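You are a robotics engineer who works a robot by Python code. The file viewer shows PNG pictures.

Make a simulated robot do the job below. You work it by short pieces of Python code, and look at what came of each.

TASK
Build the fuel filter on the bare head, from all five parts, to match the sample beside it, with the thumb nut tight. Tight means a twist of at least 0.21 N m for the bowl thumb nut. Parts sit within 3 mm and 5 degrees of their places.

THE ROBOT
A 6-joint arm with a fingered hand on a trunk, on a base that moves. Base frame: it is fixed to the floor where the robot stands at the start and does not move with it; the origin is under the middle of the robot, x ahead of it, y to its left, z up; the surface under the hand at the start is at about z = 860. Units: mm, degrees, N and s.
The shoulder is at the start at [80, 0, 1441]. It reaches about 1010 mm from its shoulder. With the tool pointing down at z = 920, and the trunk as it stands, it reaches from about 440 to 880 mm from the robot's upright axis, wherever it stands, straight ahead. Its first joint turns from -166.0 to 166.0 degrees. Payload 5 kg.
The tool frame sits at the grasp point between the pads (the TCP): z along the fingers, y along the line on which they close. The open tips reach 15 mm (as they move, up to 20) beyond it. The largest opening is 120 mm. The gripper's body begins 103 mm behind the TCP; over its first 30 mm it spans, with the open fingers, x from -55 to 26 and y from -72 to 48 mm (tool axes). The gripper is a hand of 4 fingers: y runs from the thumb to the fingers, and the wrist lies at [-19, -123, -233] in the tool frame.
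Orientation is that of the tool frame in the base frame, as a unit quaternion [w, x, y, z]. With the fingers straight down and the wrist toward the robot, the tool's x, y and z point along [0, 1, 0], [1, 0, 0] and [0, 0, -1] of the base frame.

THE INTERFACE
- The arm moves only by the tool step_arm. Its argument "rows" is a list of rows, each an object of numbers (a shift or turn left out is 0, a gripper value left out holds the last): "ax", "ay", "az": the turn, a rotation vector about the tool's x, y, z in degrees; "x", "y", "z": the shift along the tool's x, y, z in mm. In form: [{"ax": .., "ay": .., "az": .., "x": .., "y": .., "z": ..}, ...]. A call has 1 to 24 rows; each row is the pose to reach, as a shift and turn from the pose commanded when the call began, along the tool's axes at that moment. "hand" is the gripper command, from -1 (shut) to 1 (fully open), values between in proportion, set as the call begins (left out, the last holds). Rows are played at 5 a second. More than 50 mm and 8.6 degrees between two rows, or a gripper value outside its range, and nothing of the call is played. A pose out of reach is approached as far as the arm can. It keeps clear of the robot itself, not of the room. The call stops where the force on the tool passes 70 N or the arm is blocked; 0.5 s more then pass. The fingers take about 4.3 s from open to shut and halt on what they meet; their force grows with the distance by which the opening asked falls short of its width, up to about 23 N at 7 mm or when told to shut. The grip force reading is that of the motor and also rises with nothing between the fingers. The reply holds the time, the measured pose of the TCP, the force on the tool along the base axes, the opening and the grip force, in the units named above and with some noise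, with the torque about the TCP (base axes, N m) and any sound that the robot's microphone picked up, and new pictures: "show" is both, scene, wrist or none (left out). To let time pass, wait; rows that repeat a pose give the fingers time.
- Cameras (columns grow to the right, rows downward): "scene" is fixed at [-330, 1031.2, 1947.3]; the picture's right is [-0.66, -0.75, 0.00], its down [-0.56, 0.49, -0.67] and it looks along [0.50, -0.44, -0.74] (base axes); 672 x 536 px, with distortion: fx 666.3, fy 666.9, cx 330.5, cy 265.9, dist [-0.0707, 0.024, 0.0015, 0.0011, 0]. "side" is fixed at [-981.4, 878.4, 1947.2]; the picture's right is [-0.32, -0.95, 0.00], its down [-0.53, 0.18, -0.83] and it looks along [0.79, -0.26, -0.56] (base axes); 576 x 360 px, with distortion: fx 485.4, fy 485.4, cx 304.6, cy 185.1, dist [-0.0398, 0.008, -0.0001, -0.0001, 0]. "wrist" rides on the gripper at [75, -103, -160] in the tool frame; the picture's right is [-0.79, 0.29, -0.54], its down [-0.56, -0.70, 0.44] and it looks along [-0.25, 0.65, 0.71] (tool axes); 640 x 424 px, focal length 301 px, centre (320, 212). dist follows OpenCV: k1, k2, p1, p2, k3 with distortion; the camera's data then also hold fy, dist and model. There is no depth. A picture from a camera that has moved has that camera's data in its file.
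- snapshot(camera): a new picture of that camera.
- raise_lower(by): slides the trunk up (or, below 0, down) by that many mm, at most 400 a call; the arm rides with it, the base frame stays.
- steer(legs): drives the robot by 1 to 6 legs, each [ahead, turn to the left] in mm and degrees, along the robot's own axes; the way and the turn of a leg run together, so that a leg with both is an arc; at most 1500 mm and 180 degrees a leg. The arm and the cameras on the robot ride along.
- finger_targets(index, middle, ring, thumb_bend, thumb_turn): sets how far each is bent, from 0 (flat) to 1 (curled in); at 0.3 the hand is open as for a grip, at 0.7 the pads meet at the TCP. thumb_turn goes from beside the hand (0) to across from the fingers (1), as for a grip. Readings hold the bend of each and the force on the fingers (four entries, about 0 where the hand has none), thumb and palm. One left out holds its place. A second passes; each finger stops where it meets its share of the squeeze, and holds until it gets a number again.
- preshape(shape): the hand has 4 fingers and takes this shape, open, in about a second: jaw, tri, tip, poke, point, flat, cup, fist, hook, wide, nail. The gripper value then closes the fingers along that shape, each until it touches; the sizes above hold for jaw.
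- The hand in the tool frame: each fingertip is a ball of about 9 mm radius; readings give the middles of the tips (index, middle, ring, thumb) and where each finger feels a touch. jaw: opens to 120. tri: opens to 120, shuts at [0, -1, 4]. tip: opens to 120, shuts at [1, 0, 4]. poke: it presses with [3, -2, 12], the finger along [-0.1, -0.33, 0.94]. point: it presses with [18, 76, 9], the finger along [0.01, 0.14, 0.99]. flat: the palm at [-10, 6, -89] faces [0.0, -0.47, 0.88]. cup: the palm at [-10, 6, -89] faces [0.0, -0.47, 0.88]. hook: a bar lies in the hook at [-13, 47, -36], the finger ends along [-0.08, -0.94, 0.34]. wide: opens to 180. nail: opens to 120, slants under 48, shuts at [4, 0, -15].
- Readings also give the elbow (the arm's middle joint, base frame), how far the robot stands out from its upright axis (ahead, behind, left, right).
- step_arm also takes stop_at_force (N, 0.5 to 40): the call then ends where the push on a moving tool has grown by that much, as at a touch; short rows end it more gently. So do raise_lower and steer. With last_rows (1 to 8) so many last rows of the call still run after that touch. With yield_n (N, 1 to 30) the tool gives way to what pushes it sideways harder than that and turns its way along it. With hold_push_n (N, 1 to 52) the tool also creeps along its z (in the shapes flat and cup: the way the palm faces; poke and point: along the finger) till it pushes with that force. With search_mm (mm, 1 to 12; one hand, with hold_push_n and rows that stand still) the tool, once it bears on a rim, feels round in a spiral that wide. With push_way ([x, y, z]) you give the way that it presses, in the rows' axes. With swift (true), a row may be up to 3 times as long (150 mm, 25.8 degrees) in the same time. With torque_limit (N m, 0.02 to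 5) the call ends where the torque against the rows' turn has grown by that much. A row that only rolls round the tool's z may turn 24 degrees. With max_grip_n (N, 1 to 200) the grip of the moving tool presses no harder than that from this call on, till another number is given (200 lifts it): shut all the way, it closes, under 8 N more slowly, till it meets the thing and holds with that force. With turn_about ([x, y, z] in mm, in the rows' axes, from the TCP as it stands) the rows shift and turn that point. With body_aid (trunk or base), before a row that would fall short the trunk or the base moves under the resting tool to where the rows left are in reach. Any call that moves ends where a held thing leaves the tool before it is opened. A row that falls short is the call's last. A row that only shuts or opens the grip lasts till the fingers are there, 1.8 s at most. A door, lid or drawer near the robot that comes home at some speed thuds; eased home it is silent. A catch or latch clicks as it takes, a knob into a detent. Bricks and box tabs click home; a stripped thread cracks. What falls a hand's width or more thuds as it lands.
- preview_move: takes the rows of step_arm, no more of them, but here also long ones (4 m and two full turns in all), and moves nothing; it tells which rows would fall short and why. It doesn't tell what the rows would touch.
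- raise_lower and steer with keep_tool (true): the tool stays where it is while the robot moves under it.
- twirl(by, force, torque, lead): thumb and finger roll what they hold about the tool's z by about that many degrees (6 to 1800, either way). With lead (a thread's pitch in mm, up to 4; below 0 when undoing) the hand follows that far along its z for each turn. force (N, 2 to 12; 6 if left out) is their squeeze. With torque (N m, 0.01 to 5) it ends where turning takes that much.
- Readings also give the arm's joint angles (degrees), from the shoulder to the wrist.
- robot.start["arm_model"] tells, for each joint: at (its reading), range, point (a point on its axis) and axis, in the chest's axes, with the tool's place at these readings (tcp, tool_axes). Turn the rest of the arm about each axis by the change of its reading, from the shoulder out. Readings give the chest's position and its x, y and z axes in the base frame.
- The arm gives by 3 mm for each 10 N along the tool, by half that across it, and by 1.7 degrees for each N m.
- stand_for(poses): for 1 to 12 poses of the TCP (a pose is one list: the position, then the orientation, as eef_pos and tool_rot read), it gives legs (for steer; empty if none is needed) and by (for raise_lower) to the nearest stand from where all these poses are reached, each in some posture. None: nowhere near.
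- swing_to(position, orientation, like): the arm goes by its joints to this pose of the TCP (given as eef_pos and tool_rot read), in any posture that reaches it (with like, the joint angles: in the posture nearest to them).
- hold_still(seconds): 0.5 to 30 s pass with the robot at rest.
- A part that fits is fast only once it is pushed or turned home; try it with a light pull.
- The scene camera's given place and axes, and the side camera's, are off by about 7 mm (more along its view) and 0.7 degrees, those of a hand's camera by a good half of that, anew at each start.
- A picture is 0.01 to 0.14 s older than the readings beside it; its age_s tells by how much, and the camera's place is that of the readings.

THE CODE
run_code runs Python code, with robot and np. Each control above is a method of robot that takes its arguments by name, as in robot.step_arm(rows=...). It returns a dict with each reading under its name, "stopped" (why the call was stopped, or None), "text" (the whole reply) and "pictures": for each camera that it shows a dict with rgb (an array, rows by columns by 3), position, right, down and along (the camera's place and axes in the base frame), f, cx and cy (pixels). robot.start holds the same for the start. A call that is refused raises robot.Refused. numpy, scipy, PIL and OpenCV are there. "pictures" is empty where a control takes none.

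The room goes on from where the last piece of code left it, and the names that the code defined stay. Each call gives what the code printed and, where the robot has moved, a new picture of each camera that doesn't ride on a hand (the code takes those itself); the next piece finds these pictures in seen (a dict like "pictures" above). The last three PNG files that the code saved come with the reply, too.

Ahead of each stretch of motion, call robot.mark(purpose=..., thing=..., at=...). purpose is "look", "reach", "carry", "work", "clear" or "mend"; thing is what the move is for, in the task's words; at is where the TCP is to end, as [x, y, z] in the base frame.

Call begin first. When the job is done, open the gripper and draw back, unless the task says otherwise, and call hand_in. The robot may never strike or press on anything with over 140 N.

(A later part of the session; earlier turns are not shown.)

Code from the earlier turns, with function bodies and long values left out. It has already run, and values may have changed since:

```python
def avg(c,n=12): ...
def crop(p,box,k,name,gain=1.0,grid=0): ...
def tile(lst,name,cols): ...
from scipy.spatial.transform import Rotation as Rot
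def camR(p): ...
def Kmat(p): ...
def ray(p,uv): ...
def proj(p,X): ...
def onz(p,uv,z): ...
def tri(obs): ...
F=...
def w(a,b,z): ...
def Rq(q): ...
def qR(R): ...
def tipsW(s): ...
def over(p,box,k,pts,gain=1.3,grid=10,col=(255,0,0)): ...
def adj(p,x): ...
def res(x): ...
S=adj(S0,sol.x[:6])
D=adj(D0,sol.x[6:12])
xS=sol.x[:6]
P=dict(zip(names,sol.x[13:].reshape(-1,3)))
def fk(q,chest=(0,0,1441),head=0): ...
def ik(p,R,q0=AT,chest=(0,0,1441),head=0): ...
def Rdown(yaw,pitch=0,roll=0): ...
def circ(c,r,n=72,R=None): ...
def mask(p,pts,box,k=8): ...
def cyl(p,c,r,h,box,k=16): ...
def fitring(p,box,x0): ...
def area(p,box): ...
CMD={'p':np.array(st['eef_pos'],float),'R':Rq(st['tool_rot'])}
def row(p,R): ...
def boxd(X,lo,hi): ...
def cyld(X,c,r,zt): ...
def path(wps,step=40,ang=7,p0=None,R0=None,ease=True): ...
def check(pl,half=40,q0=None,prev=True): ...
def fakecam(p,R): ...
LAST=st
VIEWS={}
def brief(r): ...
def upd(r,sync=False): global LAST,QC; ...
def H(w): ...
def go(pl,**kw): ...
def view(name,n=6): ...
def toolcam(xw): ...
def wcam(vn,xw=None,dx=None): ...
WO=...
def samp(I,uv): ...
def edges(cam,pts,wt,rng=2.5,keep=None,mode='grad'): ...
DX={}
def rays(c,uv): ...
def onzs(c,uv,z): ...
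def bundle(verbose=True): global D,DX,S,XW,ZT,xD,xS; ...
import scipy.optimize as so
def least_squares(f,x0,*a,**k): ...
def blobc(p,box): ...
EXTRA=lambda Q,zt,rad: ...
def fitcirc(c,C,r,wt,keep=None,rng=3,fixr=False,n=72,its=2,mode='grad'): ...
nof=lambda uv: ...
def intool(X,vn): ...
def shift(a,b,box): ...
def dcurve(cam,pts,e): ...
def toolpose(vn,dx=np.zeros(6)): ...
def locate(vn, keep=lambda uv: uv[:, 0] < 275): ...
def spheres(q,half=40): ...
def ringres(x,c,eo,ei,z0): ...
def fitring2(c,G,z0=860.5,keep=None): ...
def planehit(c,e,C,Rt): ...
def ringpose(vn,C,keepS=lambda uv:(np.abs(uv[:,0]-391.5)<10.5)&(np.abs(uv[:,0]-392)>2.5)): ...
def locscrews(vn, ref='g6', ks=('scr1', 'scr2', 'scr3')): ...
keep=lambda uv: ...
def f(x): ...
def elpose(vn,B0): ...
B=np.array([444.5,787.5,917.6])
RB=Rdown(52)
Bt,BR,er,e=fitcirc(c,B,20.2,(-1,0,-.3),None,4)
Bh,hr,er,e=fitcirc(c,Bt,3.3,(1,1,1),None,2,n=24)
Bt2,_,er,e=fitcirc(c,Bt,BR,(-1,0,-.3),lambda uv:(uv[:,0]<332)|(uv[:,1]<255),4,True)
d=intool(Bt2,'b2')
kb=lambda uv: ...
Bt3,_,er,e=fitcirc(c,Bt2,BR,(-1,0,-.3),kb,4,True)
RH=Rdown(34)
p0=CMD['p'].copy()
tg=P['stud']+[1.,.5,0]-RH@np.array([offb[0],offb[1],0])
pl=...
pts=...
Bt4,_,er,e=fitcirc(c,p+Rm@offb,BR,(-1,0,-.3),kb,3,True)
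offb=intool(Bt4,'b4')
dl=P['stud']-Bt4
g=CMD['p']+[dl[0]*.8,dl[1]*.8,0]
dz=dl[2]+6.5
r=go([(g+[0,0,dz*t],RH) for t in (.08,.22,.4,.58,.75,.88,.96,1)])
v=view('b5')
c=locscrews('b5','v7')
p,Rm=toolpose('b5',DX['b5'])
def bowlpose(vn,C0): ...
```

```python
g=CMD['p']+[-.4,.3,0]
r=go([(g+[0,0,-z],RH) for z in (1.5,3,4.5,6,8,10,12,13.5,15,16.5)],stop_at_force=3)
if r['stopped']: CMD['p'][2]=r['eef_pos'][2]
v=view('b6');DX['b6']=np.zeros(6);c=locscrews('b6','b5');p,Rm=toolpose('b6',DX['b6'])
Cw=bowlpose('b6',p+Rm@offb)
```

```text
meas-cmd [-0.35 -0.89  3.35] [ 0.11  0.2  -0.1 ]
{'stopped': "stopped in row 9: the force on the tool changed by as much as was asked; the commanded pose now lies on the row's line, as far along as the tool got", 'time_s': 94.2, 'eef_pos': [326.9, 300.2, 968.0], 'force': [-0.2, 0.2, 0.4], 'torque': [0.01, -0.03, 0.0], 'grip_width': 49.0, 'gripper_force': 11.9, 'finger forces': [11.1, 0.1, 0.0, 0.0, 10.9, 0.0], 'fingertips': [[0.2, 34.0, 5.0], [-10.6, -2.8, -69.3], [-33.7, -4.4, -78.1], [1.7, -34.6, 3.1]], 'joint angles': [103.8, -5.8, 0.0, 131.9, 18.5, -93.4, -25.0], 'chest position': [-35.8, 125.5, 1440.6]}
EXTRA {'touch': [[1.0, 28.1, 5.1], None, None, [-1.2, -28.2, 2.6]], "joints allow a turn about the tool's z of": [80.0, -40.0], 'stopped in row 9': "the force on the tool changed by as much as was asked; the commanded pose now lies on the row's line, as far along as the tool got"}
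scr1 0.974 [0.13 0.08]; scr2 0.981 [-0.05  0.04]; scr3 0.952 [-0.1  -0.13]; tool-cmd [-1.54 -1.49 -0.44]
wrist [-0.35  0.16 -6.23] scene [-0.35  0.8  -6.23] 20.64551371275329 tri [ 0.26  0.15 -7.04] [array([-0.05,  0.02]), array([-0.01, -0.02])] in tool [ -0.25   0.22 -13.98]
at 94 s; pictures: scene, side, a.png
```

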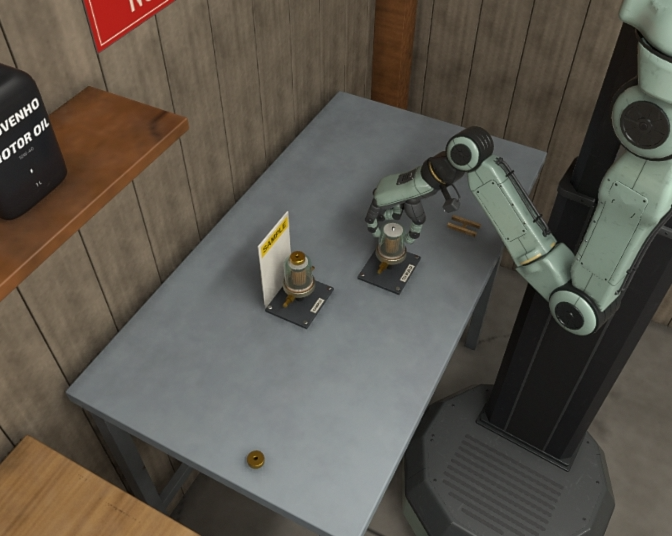

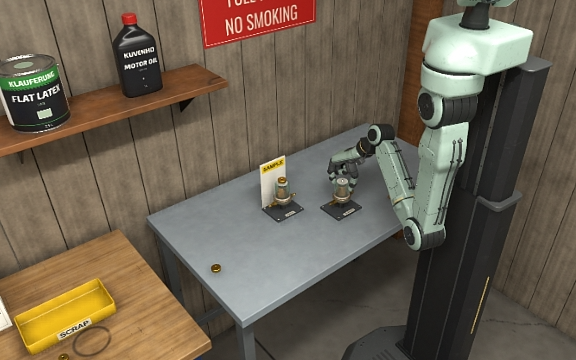

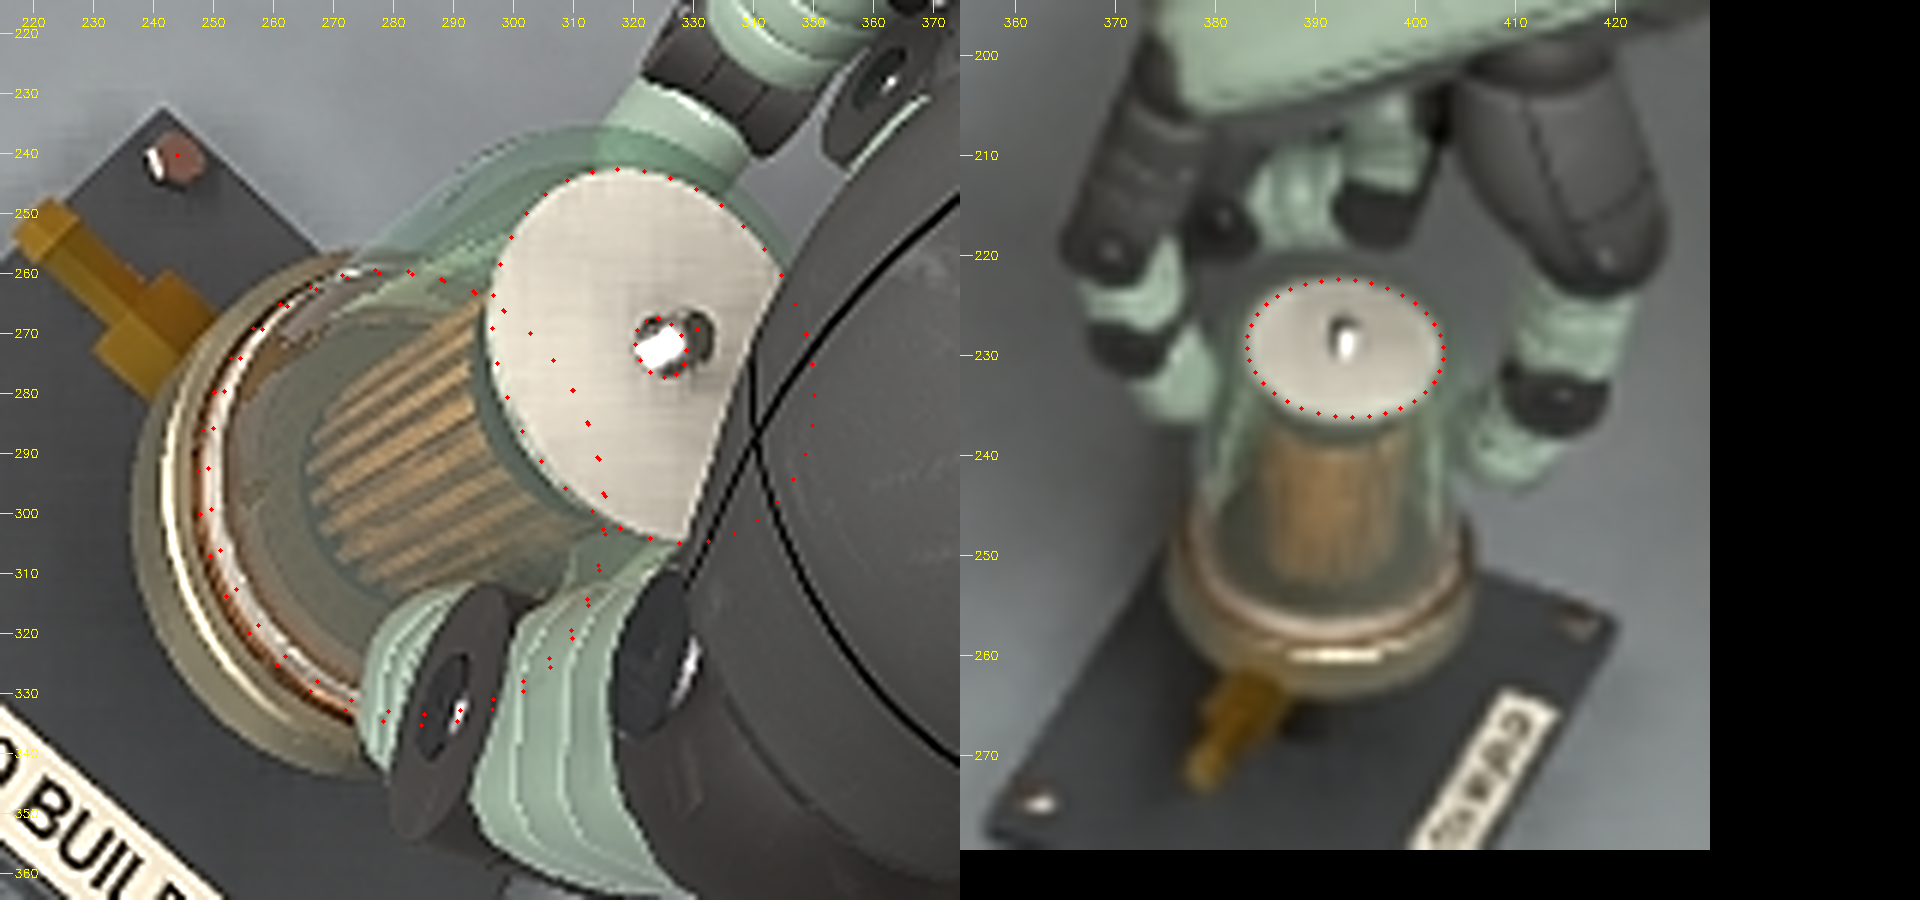

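```python
BOWLCMD=CMD['p'].copy();g=CMD['p'].copy()
robot.mark(purpose='clear',thing='glass bowl',at=[g[0],g[1],1015])
r=go([(g,RH),(g+[0,0,.3],RH),(g+[0,0,.6],RH)],hand=H(68),max_grip_n=200)
assert r['grip_width']>60 and max(r['finger forces'])<.6
N=np.array([151.5,793,875.5]);RN=Rdown(66)
robot.mark(purpose='reach',thing='bowl thumb nut',at=[N[0],N[1],875])
pl=path([((g[0],g[1],1000),RH),((g[0]-22,g[1]+35,1026),Rdown(37)),((225,520,1010),Rdown(50)),((165,745,955),Rdown(63)),((N[0],N[1]-2,918),RN),((N[0],N[1],898),RN)]);check(pl,half=43)
r=go(pl[:4]);r=go(pl[4:],hand=H(42))
v=view('n1');c=wcam('n1')
pts=np.vstack([tipsW(LAST),circ(N,15,24),circ(N,3,12)])
tile([over(c,(245,215,355,345),7,pts,grid=10),over(adj(v['S'],xS),(210,405,300,485),9,pts[:28])],'a.png',2)
crop(v['S'],(265,205,425,330),8,'b.png',1.3);
```

```text
meas-cmd [-0.55 -2.39 -0.7 ] [ 0.11  0.2  -0.1 ]
{'stopped': None, 'time_s': 96.1, 'eef_pos': [326.7, 298.7, 967.9], 'force': [-0.7, 0.0, 0.1], 'torque': [-0.01, 0.03, 0.03], 'grip_width': 68.8, 'gripper_force': 0.1, 'finger forces': [0.0, 0.0, 0.1, 0.0, 0.0, 0.0], 'fingertips': [[-0.1, 43.2, 5.2], [-11.3, -3.2, -56.1], [-33.2, -8.2, -65.1], [-0.6, -43.9, 2.7]], 'joint angles': [103.8, -5.7, 0.0, 131.9, 18.5, -93.5, -24.9], 'chest position': [-35.8, 125.5, 1440.7]}
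EXTRA {"joints allow a turn about the tool's z of": [80.0, -40.0]}
rows 18 ikerr 0.0 qmin [  36.73   -4.05    0.     88.62   -2.35 -103.52  -23.57] qmax [103.4   18.86   0.   141.    18.37 -70.29   3.61]
{'sample': (61, 'hand', [254.0, 444.0, 1019.0]), 'stud': (29, 'hand', [327.0, 301.0, 989.0]), 'element': (24, 'hand', [327.0, 301.0, 989.0])}
every row is in reach
meas-cmd [-0.06 -1.34 -1.71] [-0.1   0.05 -0.01]
{'stopped': None, 'time_s': 97.4, 'eef_pos': [284.4, 375.0, 1023.0], 'force': [0.0, 0.1, 0.0], 'torque': [0.01, -0.04, 0.03], 'grip_width': 68.8, 'gripper_force': 0.1, 'finger forces': [0.1, 0.0, 0.1, 0.0, 0.0, 0.0], 'fingertips': [[-0.1, 43.2, 5.2], [-11.3, -3.2, -56.1], [-33.2, -8.2, -65.1], [-0.6, -43.9, 2.7]], 'joint angles': [89.2, -3.4, 0.0, 140.9, 13.9, -102.6, -15.9], 'chest position': [-35.7, 125.6, 1440.7]}
EXTRA {"joints allow a turn about the tool's z of": [60.0, -30.0]}
meas-cmd [-1.6 -0.9  0.1] [-0.04  0.36 -0.13]
{'stopped': None, 'time_s': 100.6, 'eef_pos': [149.9, 792.1, 898.1], 'force': [-0.7, 0.1, -0.8], 'torque': [-0.01, 0.0, -0.01], 'grip_width': 41.0, 'gripper_force': 0.1, 'finger forces': [0.1, 0.0, 0.0, 0.0, 0.1, 0.1], 'fingertips': [[0.4, 30.3, 4.9], [-10.6, -5.3, -54.9], [-33.2, -8.2, -65.1], [-0.1, -31.6, 3.8]], 'joint angles': [36.8, 18.3, 0.0, 89.0, -1.9, -70.5, 3.6], 'chest position': [-35.8, 125.8, 1440.7]}
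EXTRA {"joints allow a turn about the tool's z of": [110.0, -100.0]}
at 101 s; pictures: scene, side, a.png, b.png
```

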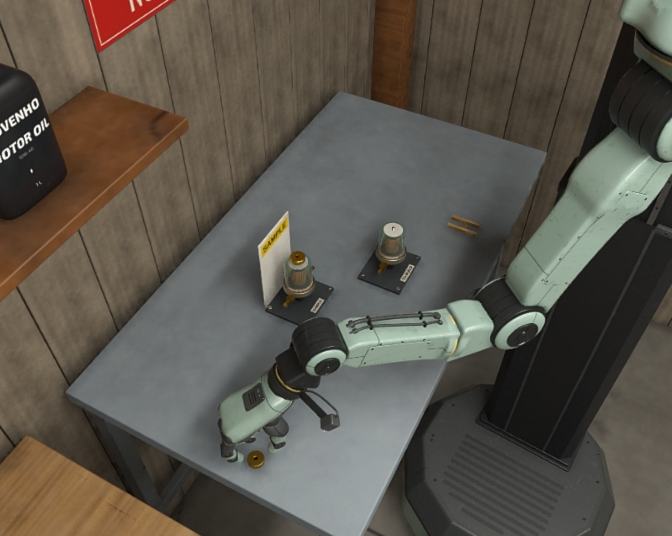

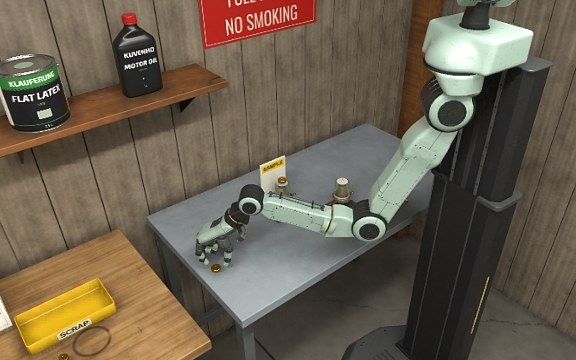

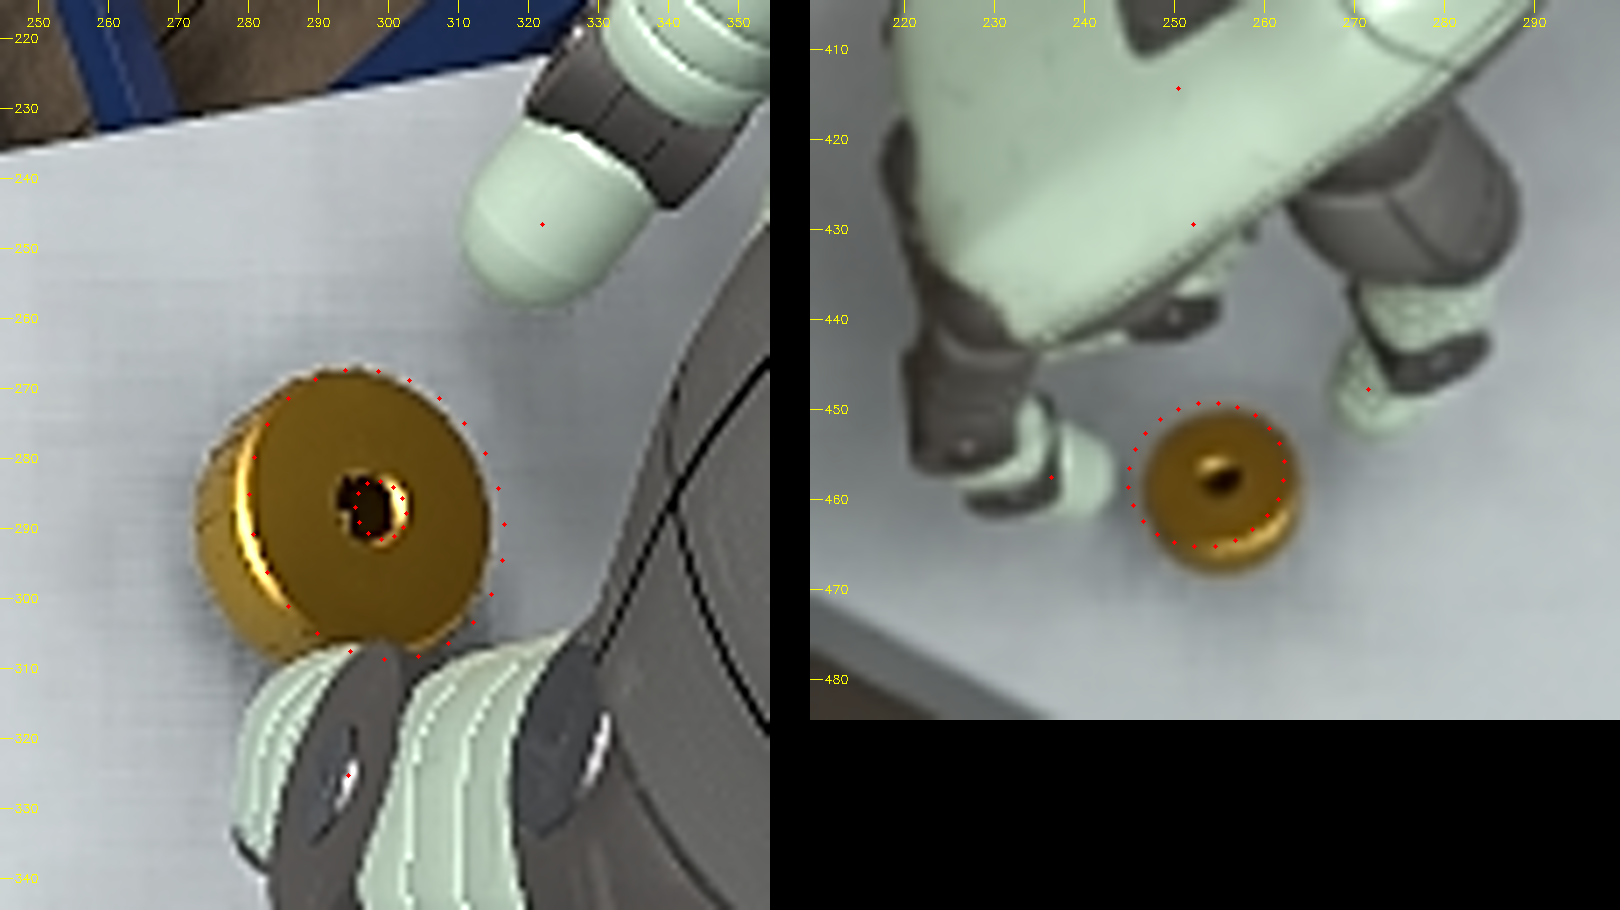

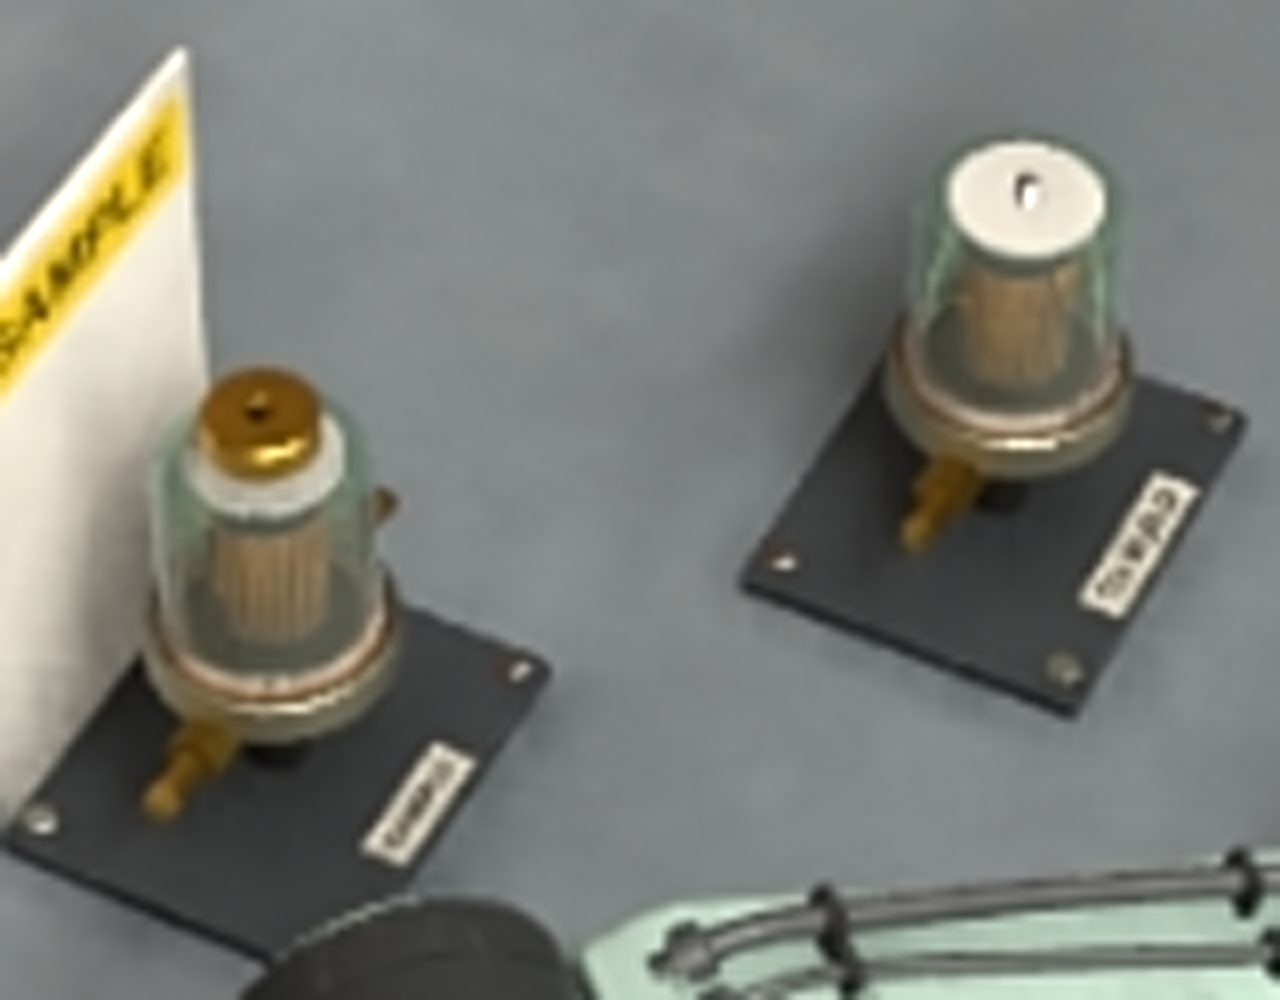

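```python
v=view('n1');c=wcam('n1')
far=lambda uv:((uv-uv.mean(0))@[.8,-.6]>0)&(uv[:,1]<uv[:,1].mean()+14)
near=lambda uv:((uv-uv.mean(0))@[.8,-.6]<-2)&(uv[:,0]<281)
Nt,NR,er,e=fitcirc(c,onz(c,(297,287.3),875.5),15,(0,0,1),far,3,True);print(Nt,NR,er)
X,e=tri([(c,(297.2,287.3)),(S,F['nuttop'][0]),(wcam('v2'),WO['v2']['nuttop']),(D,F['nuttop'][1])]);print(X,e)
for z in (863,865,867): print(z,fitcirc(c,[Nt[0],Nt[1],z],15,(0,0,1),near,3,True)[0]-Nt)
Nt=(Nt+onz(c,(297.2,287.3),875.5))/2
d=intool(Nt,'n1');print(d)
RN=Rot.from_rotvec([0,-.25,0],degrees=True).as_matrix()@RN
g=CMD['p']+RN@(d-[.3,-.6,.5]);print(g)
assert np.linalg.norm(g[:2]-CMD['p'][:2])<6
p0=CMD['p'].copy()
r=go([(p0+(g-p0)*np.array([a,a,b]),RN) for a,b in ((.5,.2),(1,.42),(1,.64),(1,.84),(1,.95),(1,1))],hand=H(37),stop_at_force=3)
if r['stopped']: CMD['p'][2]=r['eef_pos'][2]
v=view('n2');c=wcam('n2')
Nt2,_,er,e=fitcirc(c,Nt,15,(-.5,0,1),lambda uv:far(uv)&(uv[:,1]<288),3,True);d=intool(Nt2,'n2');print(Nt2,er,d)
pts=np.vstack([tipsW(LAST),circ(Nt2,15,24),circ(Nt2,3,12)])
tile([over(c,(255,215,355,335),7,pts,grid=10),over(adj(v['S'],xS),(210,415,300,485),9,pts[:28])],'a.png',2)
```

```text
[149.75 792.79 875.5 ] 15 0.0940209072787388
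[149.77 791.43 874.77] [array([-0.86,  2.21]), array([-0.24,  0.21]), array([ 0.53, -0.84]), array([-0.17, -0.02])]
863 [  1.68   1.06 -12.5 ]
865 [  0.8    0.45 -10.5 ]
867 [-0.09 -0.15 -8.5 ]
[-0.19  0.34 22.19]
[152.43 793.66 876.32]
meas-cmd [-1.03 -1.36  0.38] [-0.04  0.61 -0.13]
{'stopped': None, 'time_s': 102.0, 'eef_pos': [151.4, 792.3, 876.7], 'force': [0.2, -0.4, 0.1], 'torque': [0.04, 0.02, 0.02], 'grip_width': 38.8, 'gripper_force': 0.0, 'finger forces': [0.0, 0.0, 0.0, 0.1, 0.0, 0.0], 'fingertips': [[1.3, 26.5, 4.2], [-11.6, -4.9, -56.4], [-33.2, -8.2, -65.1], [0.1, -29.7, 2.6]], 'joint angles': [36.9, 18.0, 0.0, 86.0, -1.9, -67.1, 3.5], 'chest position': [-35.8, 125.5, 1440.7]}
EXTRA {"joints allow a turn about the tool's z of": [110.0, -100.0]}
[149.87 791.62 875.5 ] 0.1921629891849257 [ 1.04 -1.39  1.57]
at 102 s; pictures: scene, side, a.png
```

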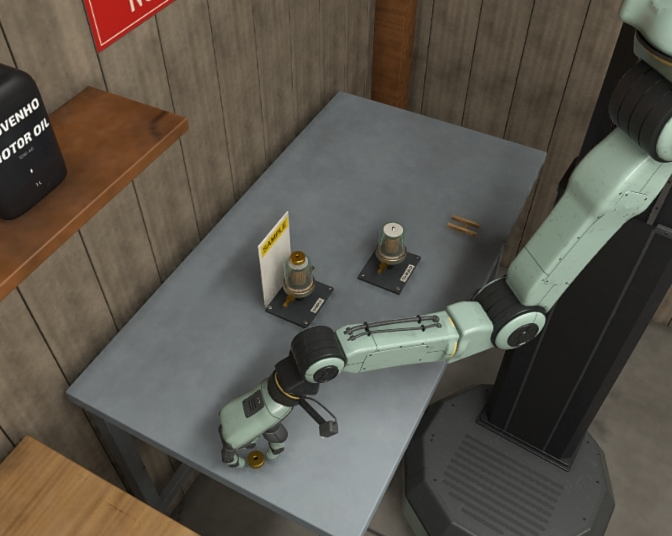

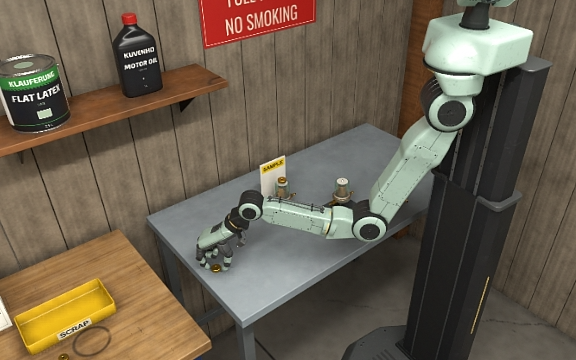

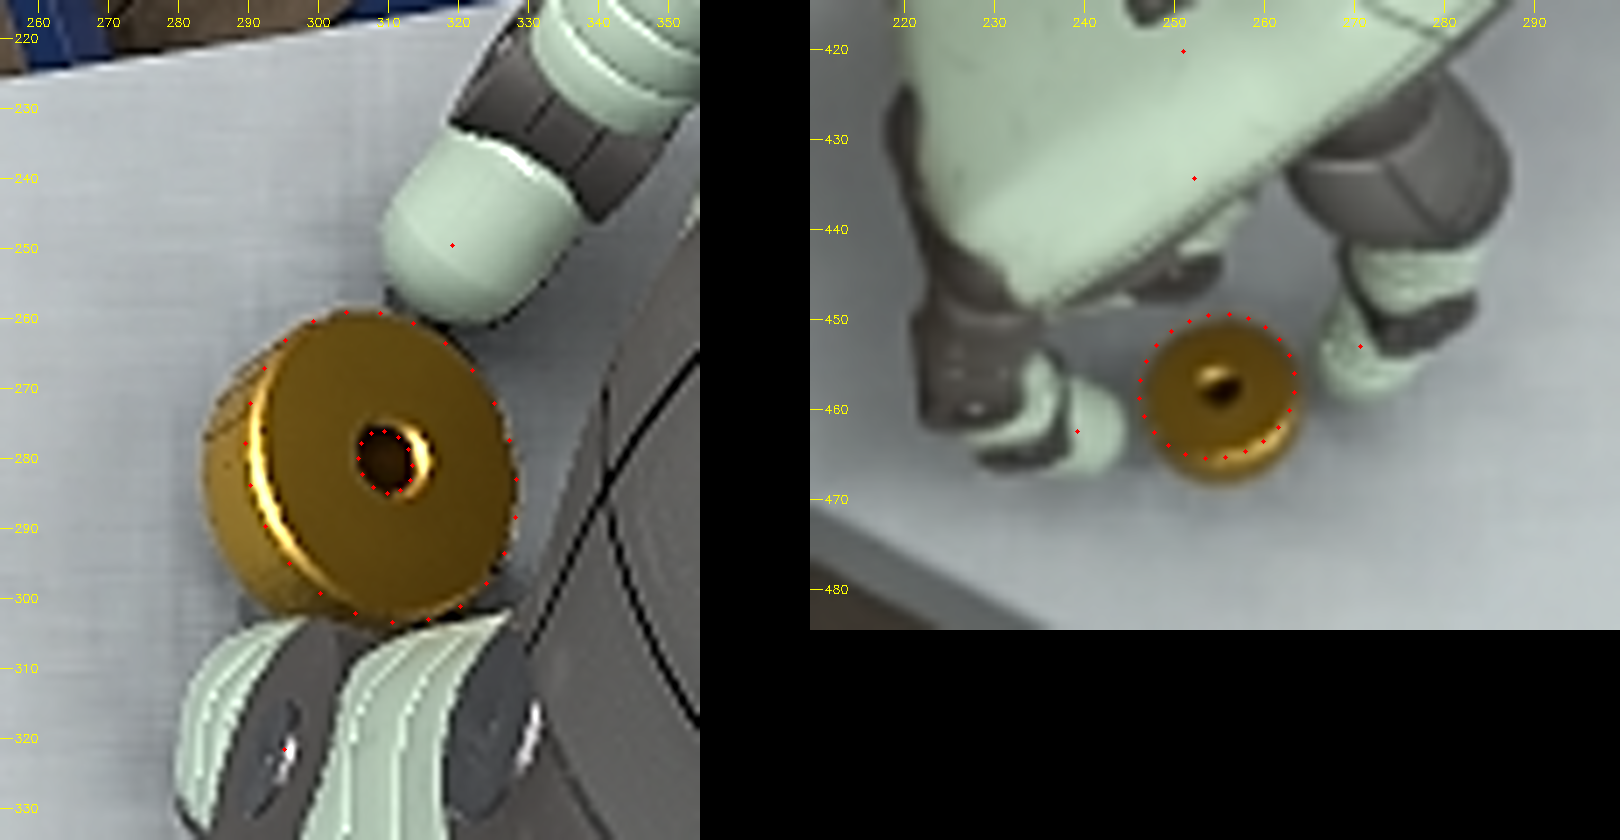

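```python
g=CMD['p']+RN@np.array([.4,-.3,0])
r=go([(g+[0,0,-z],RN) for z in (1.2,2.2,2.8)],stop_at_force=1.5)
if r['stopped']: CMD['p'][2]=r['eef_pos'][2]
r=go([(CMD['p'].copy(),RN)]*4,hand=-1,max_grip_n=9)
v=view('n3');c=wcam('n3')
Nt3,_,er,e=fitcirc(c,Nt2-[0,0,.5],15,(-.5,0,1),lambda uv:far(uv)&(uv[:,1]<288),3,True);d=intool(Nt3,'n3');print(Nt3,er,d)
pts=np.vstack([tipsW(LAST),circ(Nt3,15,24),circ(Nt3,3,12),circ(Nt3-[0,0,9],15,24)])
tile([over(c,(255,215,355,335),7,pts,grid=10),over(adj(v['S'],xS),(210,415,300,485),9,pts[:28])],'a.png',2)
```

```text
meas-cmd [-0.74 -0.95  1.19] [-0.04  0.61 -0.13]
{'stopped': "stopped in row 3: the force on the tool changed by as much as was asked; the commanded pose now lies on the row's line, as far along as the tool got", 'time_s': 103.3, 'eef_pos': [151.2, 792.6, 874.7], 'force': [-0.3, 0.7, 0.2], 'torque': [0.01, 0.02, -0.02], 'grip_width': 33.3, 'gripper_force': 6.9, 'finger forces': [2.1, 0.1, 0.1, 0.0, 2.0, 0.1], 'fingertips': [[0.4, 23.1, 4.0], [-11.0, -5.6, -59.0], [-32.7, -7.5, -69.5], [1.2, -22.3, 2.4]], 'joint angles': [36.9, 18.1, 0.0, 85.6, -1.9, -66.8, 3.6], 'chest position': [-35.8, 125.6, 1440.6]}
EXTRA {'touch': [[1.9, 14.7, 3.7], None, None, [0.0, -13.7, 3.7]], "joints allow a turn about the tool's z of": [110.0, -100.0], 'stopped in row 3': "the force on the tool changed by as much as was asked; the commanded pose now lies on the row's line, as far along as the tool got"}
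meas-cmd [-0.84 -0.75  0.5 ] [ 0.07  0.59 -0.13]
{'stopped': None, 'time_s': 104.2, 'eef_pos': [151.1, 792.8, 875.2], 'force': [-0.6, 0.1, 0.3], 'torque': [0.05, 0.0, 0.0], 'grip_width': 26.5, 'gripper_force': 8.6, 'finger forces': [6.8, 0.0, 0.0, 0.0, 7.2, 0.0], 'fingertips': [[0.6, 21.8, 4.3], [-10.8, -3.6, -69.3], [-33.0, -5.5, -77.2], [0.1, -21.1, 2.9]], 'joint angles': [36.9, 18.1, 0.0, 85.7, -1.9, -66.8, 3.6], 'chest position': [-35.9, 125.5, 1440.7]}
EXTRA {'mean force': [-0.2, -0.07, 0.58], 'touch': [[0.8, 15.5, 4.4], None, None, [-0.5, -14.6, 2.9]], "joints allow a turn about the tool's z of": [110.0, -100.0]}
[151.08 793.66 875.  ] 0.16916146451745995 [0.22 0.19 0.29]
at 104 s; pictures: scene, side, a.png
```

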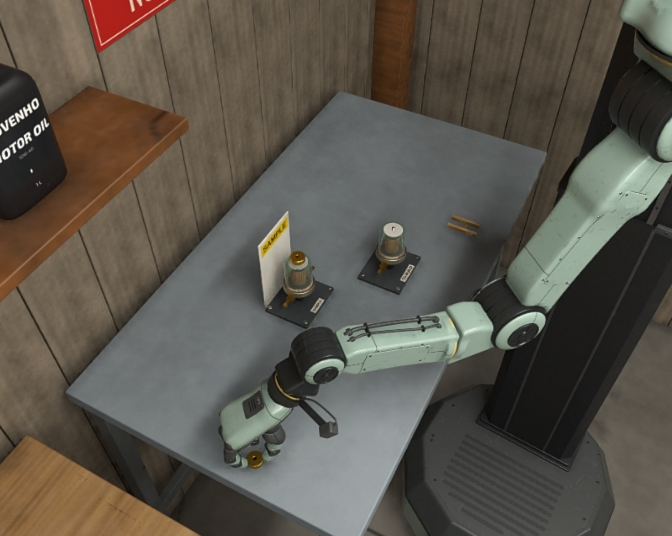

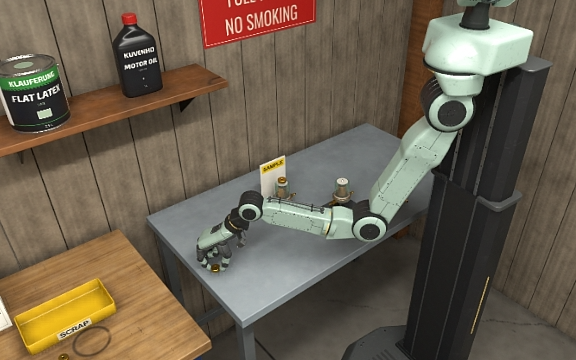

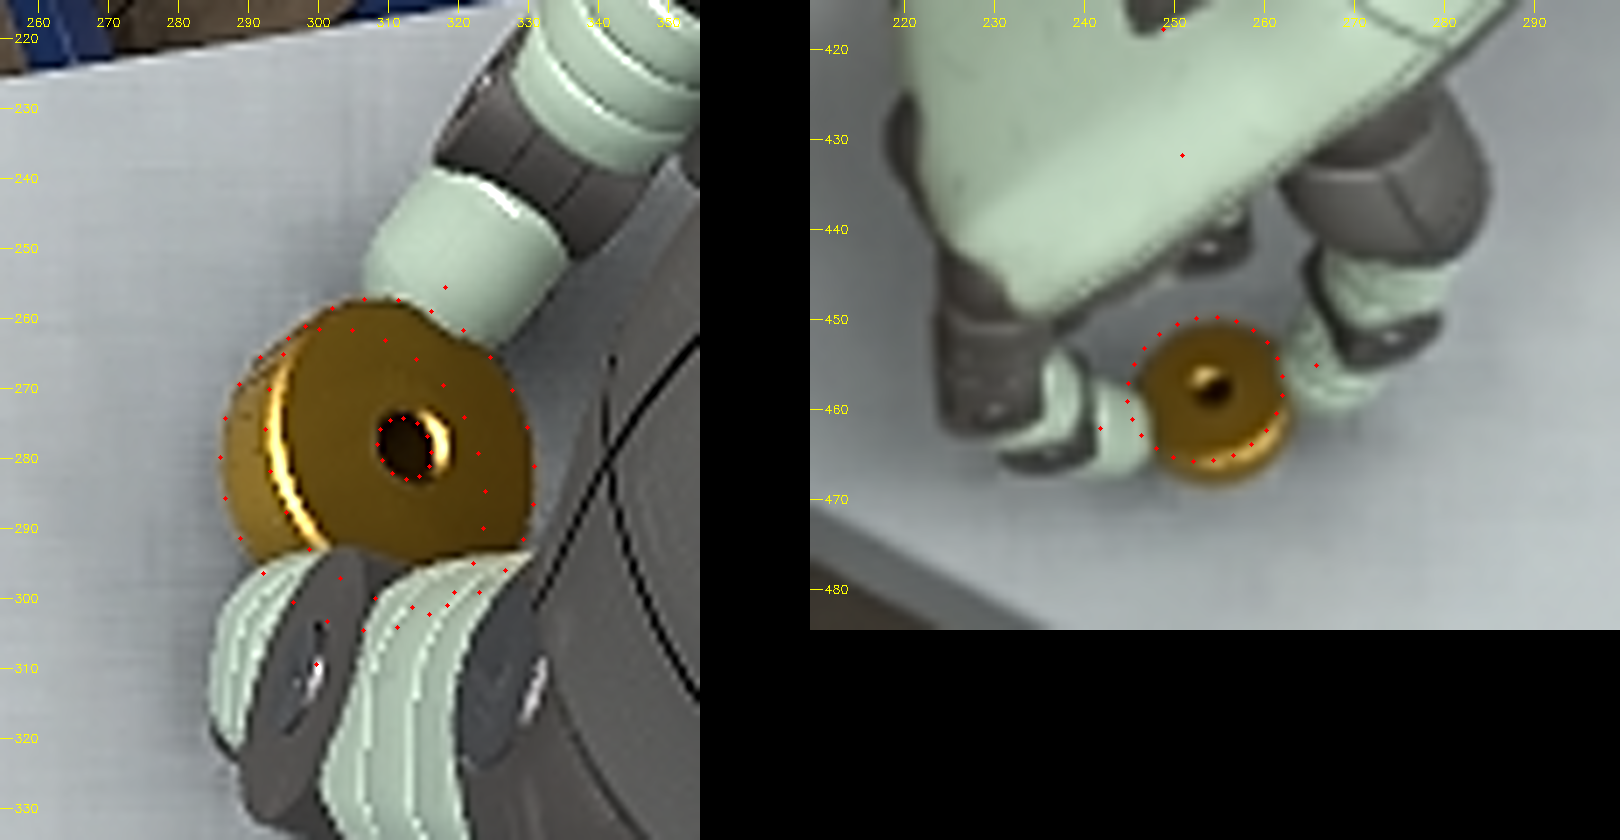

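```python
offn=np.array([.1,.2,.3]);RH=Rdown(34);p0=CMD['p'].copy()
tg=P['stud']+[1.4,1.3,0]-RH@np.array([offn[0],offn[1],0]);tg[2]=1008
robot.mark(purpose='carry',thing='bowl thumb nut',at=[tg[0],tg[1],1002])
pl=[(p0+[0,0,4],RN)]+path([(p0+[2,-5,40],RN),((170,735,975),Rdown(62)),((228,515,1025),Rdown(49)),((300,338,1032),Rdown(36)),(tg+[-2,3,12],RH),(tg,RH)],p0=p0+[0,0,4],step=36);check(pl,half=25)
r=go(pl)
def nutpose(vn,ref='b5'):
    v=view(vn);DX[vn]=np.zeros(6);c=locscrews(vn,ref);p,Rm=toolpose(vn,DX[vn]);Sv=adj(v['S'],xS)
    BT=P['stud']+[0,0,-6.5]
    Cb,_,er,e=fitcirc(c,BT,BR,(-1,0,-.3),lambda uv:uv[:,0]<284,3,True);print('bowl top',Cb-BT,round(er,2),len(e))
    sh=shift(VIEWS['n3']['W'],v['W'],(303,268,324,289));print('hole shift px',sh)
    Cn,_,er,e=fitcirc(c,p+Rm@offn,15,(-.5,0,1),lambda uv:far(uv)&(uv[:,1]<288)&~((uv[:,0]>310)&(uv[:,1]<266)),3,True);print('nut top-stud',Cn-P['stud'],round(er,2),'in tool',intool(Cn,vn))
    Cl,_,er,e=fitcirc(c,Cn-[0,0,8.7],15,(-.5,0,1),lambda uv:((uv-uv.mean(0))@[.8,-.6]<-2)&(uv[:,0]<293)&(uv[:,1]<293),2.5,True);print('nut band low-stud',Cl-P['stud'],round(er,2))
    pts=np.vstack([circ(Cn,15,24),circ(Cn,3,12),circ(Cl,15,24),circ(BT,BR,36),P['stud']])
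    tile([over(c,(245,225,355,335),8,pts,grid=10),over(Sv,(362,195,425,265),12,np.vstack([pts[:24],pts[60:]]))],'a.png',2)
    return Cn
print('ref low',fitcirc(wcam('n3'),Nt3-[0,0,8.7],15,(-.5,0,1),lambda uv:((uv-uv.mean(0))@[.8,-.6]<-2)&(uv[:,0]<293)&(uv[:,1]<293),2.5,True)[0]-Nt3)
Cn=nutpose('n4')
```

```text
rows 20 ikerr 0.0 qmin [  36.66   -3.15    0.     85.92   -2.46 -104.53  -22.43] qmax [103.53  18.49   0.   142.4   18.63 -67.1    3.56]
{'stud': (21, 'hand', [328.0, 300.0, 1008.0]), 'element': (32, 'hand', [328.0, 300.0, 1008.0])}
every row is in reach
meas-cmd [-0.21 -0.84 -0.5 ] [-0.04  0.41  0.46]
{'stopped': None, 'time_s': 108.7, 'eef_pos': [327.5, 299.6, 1007.5], 'force': [-0.1, -0.5, -0.5], 'torque': [0.0, -0.02, 0.02], 'grip_width': 26.3, 'gripper_force': 8.9, 'finger forces': [6.7, 0.0, 0.0, 0.0, 6.7, 0.1], 'fingertips': [[1.5, 22.4, 5.3], [-11.5, -1.2, -70.0], [-32.6, -4.5, -77.8], [1.2, -20.7, 3.0]], 'joint angles': [104.0, -1.7, 0.0, 135.8, 19.2, -101.4, -22.7], 'chest position': [-35.9, 125.4, 1440.7]}
EXTRA {'touch': [[0.7, 16.4, 4.9], None, None, [0.3, -14.3, 3.1]], "joints allow a turn about the tool's z of": [70.0, -30.0]}
ref low [ 0.  -0.  -8.7]
scr1 0.976 [-0.14  0.08]; scr2 0.979 [ 0.04 -0.08]; scr3 0.932 [ 0.13 -0.09]; tool-cmd [-1.54 -1.27 -0.37]
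bowl top [-1.07  0.09  0.  ] 0.13 28
hole shift px [-0.87 -0.62]
nut top-stud [-0.6   0.4  19.56] 0.16 in tool [0.67 0.03 0.3 ]
nut band low-stud [-0.68  0.36 10.86] 0.07
at 109 s; pictures: scene, side, a.png
```

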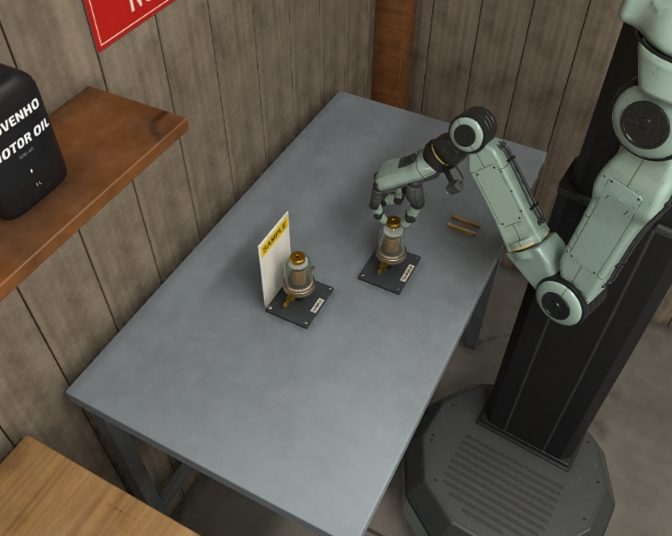

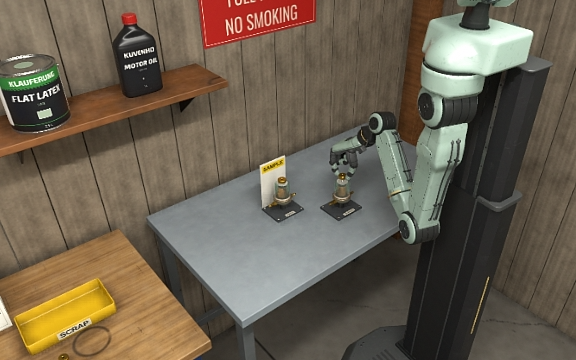

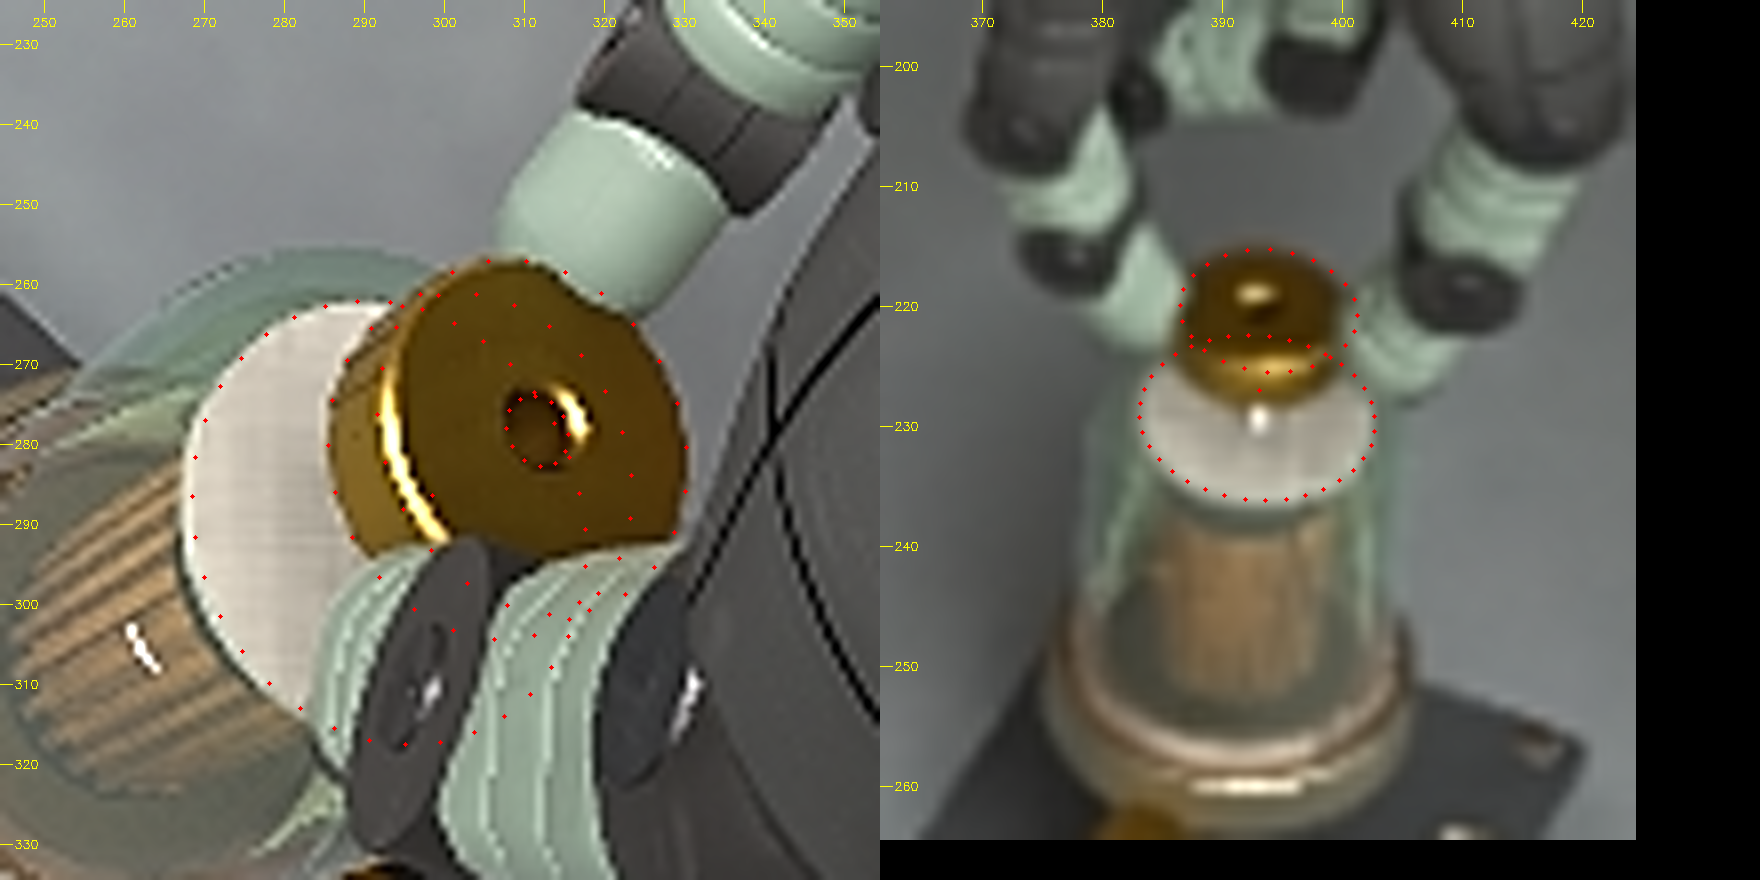

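```python
g=CMD['p']+[.1,-.4,0]
r=go([(g+[0,0,-z],RH) for z in (2,3.5,4.5,5.5,6.5,7.5,8.5,9.5,10.5)],stop_at_force=3)
if r['stopped']: CMD['p'][2]=r['eef_pos'][2]
Cn=nutpose('n5');print(r['text'])
```

```text
meas-cmd [-1.61 -1.44  4.3 ] [0.16 0.3  0.36]
{'stopped': "stopped in row 7: the force on the tool changed by as much as was asked; the commanded pose now lies on the row's line, as far along as the tool got", 'time_s': 110.6, 'eef_pos': [326.2, 298.6, 1001.8], 'force': [0.0, 0.4, 0.7], 'torque': [0.02, -0.03, 0.02], 'grip_width': 25.6, 'gripper_force': 8.9, 'finger forces': [6.9, 0.0, 0.0, 0.0, 6.9, 0.1], 'fingertips': [[0.7, 21.2, 4.6], [-11.5, -1.2, -70.0], [-32.6, -4.5, -77.8], [0.2, -21.3, 4.7]], 'joint angles': [104.1, -2.4, 0.0, 135.4, 19.1, -100.2, -23.2], 'chest position': [-35.8, 125.5, 1440.6]}
EXTRA {'touch': [[0.2, 14.8, 3.8], None, None, [0.0, -14.1, 4.2]], "joints allow a turn about the tool's z of": [70.0, -40.0], 'stopped in row 7': "the force on the tool changed by as much as was asked; the commanded pose now lies on the row's line, as far along as the tool got"}
scr1 0.959 [0.2  0.33]; scr2 0.944 [-0.17  0.07]; scr3 0.956 [-0.04 -0.42]; tool-cmd [-2.04 -1.37  1.21]
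bowl top [-0.83 -0.16  0.  ] 0.06 24
Traceback (most recent call last):
  File "code59", line 5, in <module>
    Cn=nutpose('n5');print(r['text'])
  File "code58", line 11, in nutpose
    sh=shift(VIEWS['n3']['W'],v['W'],(303,268,324,289));print('hole shift px',sh)
  File "code24", line 5, in shift
    return cv2.findTransformECC(A,B,np.eye(2,3,dtype=np.float32),cv2.MOTION_TRANSLATION,(3,100,1e-6),None,1)[1][:,2]
           ~~~~~~~~~~~~~~~~~~~~^^^^^^^^^^^^^^^^^^^^^^^^^^^^^^^^^^^^^^^^^^^^^^^^^^^^^^^^^^^^^^^^^^^^^^^^^^^^^
cv2.error: OpenCV(4.12.0) /io/opencv/modules/video/src/ecc.cpp:589: error: (-7:Iterations do not converge) The algorithm stopped before its convergence. The correlation is going to be minimized. Images may be uncorrelated or non-overlapped in function 'findTransformECC'
at 111 s; pictures: scene, side
```

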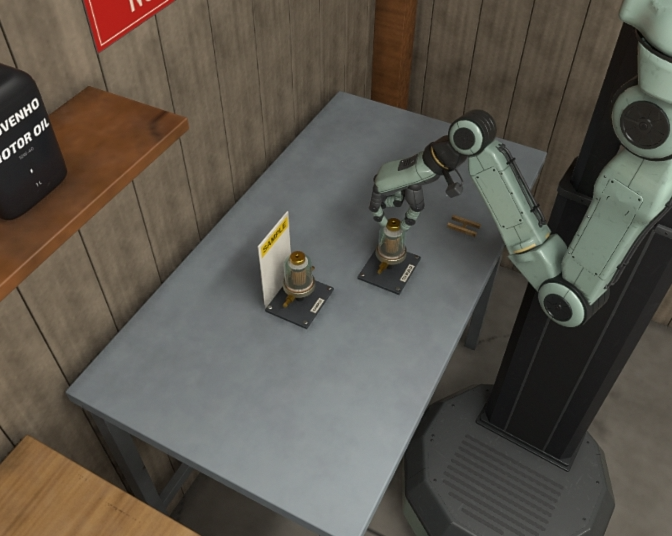

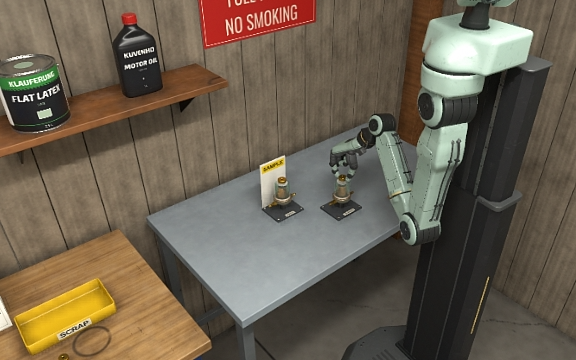

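```python
def nutpose(vn,ref='b5',z=None):
    v=view(vn);DX[vn]=np.zeros(6);c=locscrews(vn,ref);p,Rm=toolpose(vn,DX[vn]);Sv=adj(v['S'],xS)
    BT=P['stud']+[0,0,-6.5]
    Cb,_,er,e=fitcirc(c,BT,BR,(-1,0,-.3),lambda uv:(uv-uv.mean(0))@[1,0]<-10,3,True);print('bowl top',Cb-BT,round(er,2),len(e))
    C0=p+Rm@offn if z is None else np.r_[P['stud'][:2],z]
    Cn,_,er,e=fitcirc(c,C0,15,(-.5,0,1),lambda uv:far(uv)&(uv[:,1]<288)&~((uv[:,0]>310)&(uv[:,1]<266)),3,True);print('nut top-stud',Cn-P['stud'],round(er,2),'in tool',intool(Cn,vn))
    Cl,_,er,e=fitcirc(c,Cn-[0,0,8.7],15,(-.5,0,1),lambda uv:((uv-uv.mean(0))@[1,0]<-10)&(uv[:,1]<293),2.5,True);print('nut band low-stud',Cl-P['stud'],round(er,2))
    pts=np.vstack([circ(Cn,15,24),circ(Cn,3,12),circ(Cl,15,24),circ(BT,BR,36),P['stud']])
    tile([over(c,(245,225,355,335),8,pts,grid=10),over(Sv,(362,195,425,265),12,np.vstack([pts[:24],pts[60:]]))],'a.png',2)
    return Cn
Cn=nutpose('n5');print(r['text'])
```

```text
scr1 0.959 [0.2  0.32]; scr2 0.944 [-0.17  0.06]; scr3 0.957 [-0.05 -0.42]; tool-cmd [-2.04 -1.37  1.21]
bowl top [-0.81 -0.12  0.  ] 0.07 26
nut top-stud [-1.74 -0.26 14.94] 0.13 in tool [ 0.94 -0.67  0.3 ]
nut band low-stud [-1.82 -0.24  6.24] 0.07
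time_s: 110.6
eef_pos: [326.2, 298.6, 1001.8]
tool_rot: [-0.003, 0.467, 0.885, 0.0]
force: [0.0, 0.4, 0.7]
torque: [0.02, -0.03, 0.02]
grip_width: 25.6
gripper_force: 8.9
shape: tip
bend: [0.61, 1.0, 1.0, 0.62, 1.0]
finger forces: [6.9, 0.0, 0.0, 0.0, 6.9, 0.1]
fingertips: [[0.7, 21.2, 4.6], [-11.5, -1.2, -70.0], [-32.6, -4.5, -77.8], [0.2, -21.3, 4.7]]
touch: [[0.2, 14.8, 3.8], -, -, [0.0, -14.1, 4.2]]
joint angles: [104.1, -2.4, 0.0, 135.4, 19.1, -100.2, -23.2]
elbow: [-37.7, 203.3, 1033.7]
joints allow a turn about the tool's z of: [70.0, -40.0]
trunk travel left (down, up): [-720.0, 120.0]
robot x, y, heading: [-34.0, 126.2, 106.1]
stands out: [296.0, 296.0, 338.0, 456.0]
chest position: [-35.8, 125.5, 1440.6]
chest axes: [[-0.2774, 0.9607, 0.0], [-0.9607, -0.2774, 0.0], [0.0001, 0.0, 1.0]]
stopped in row 7: the force on the tool changed by as much as was asked; the commanded pose now lies on the row's line, as far along as the tool got
at 111 s; pictures: a.png
```

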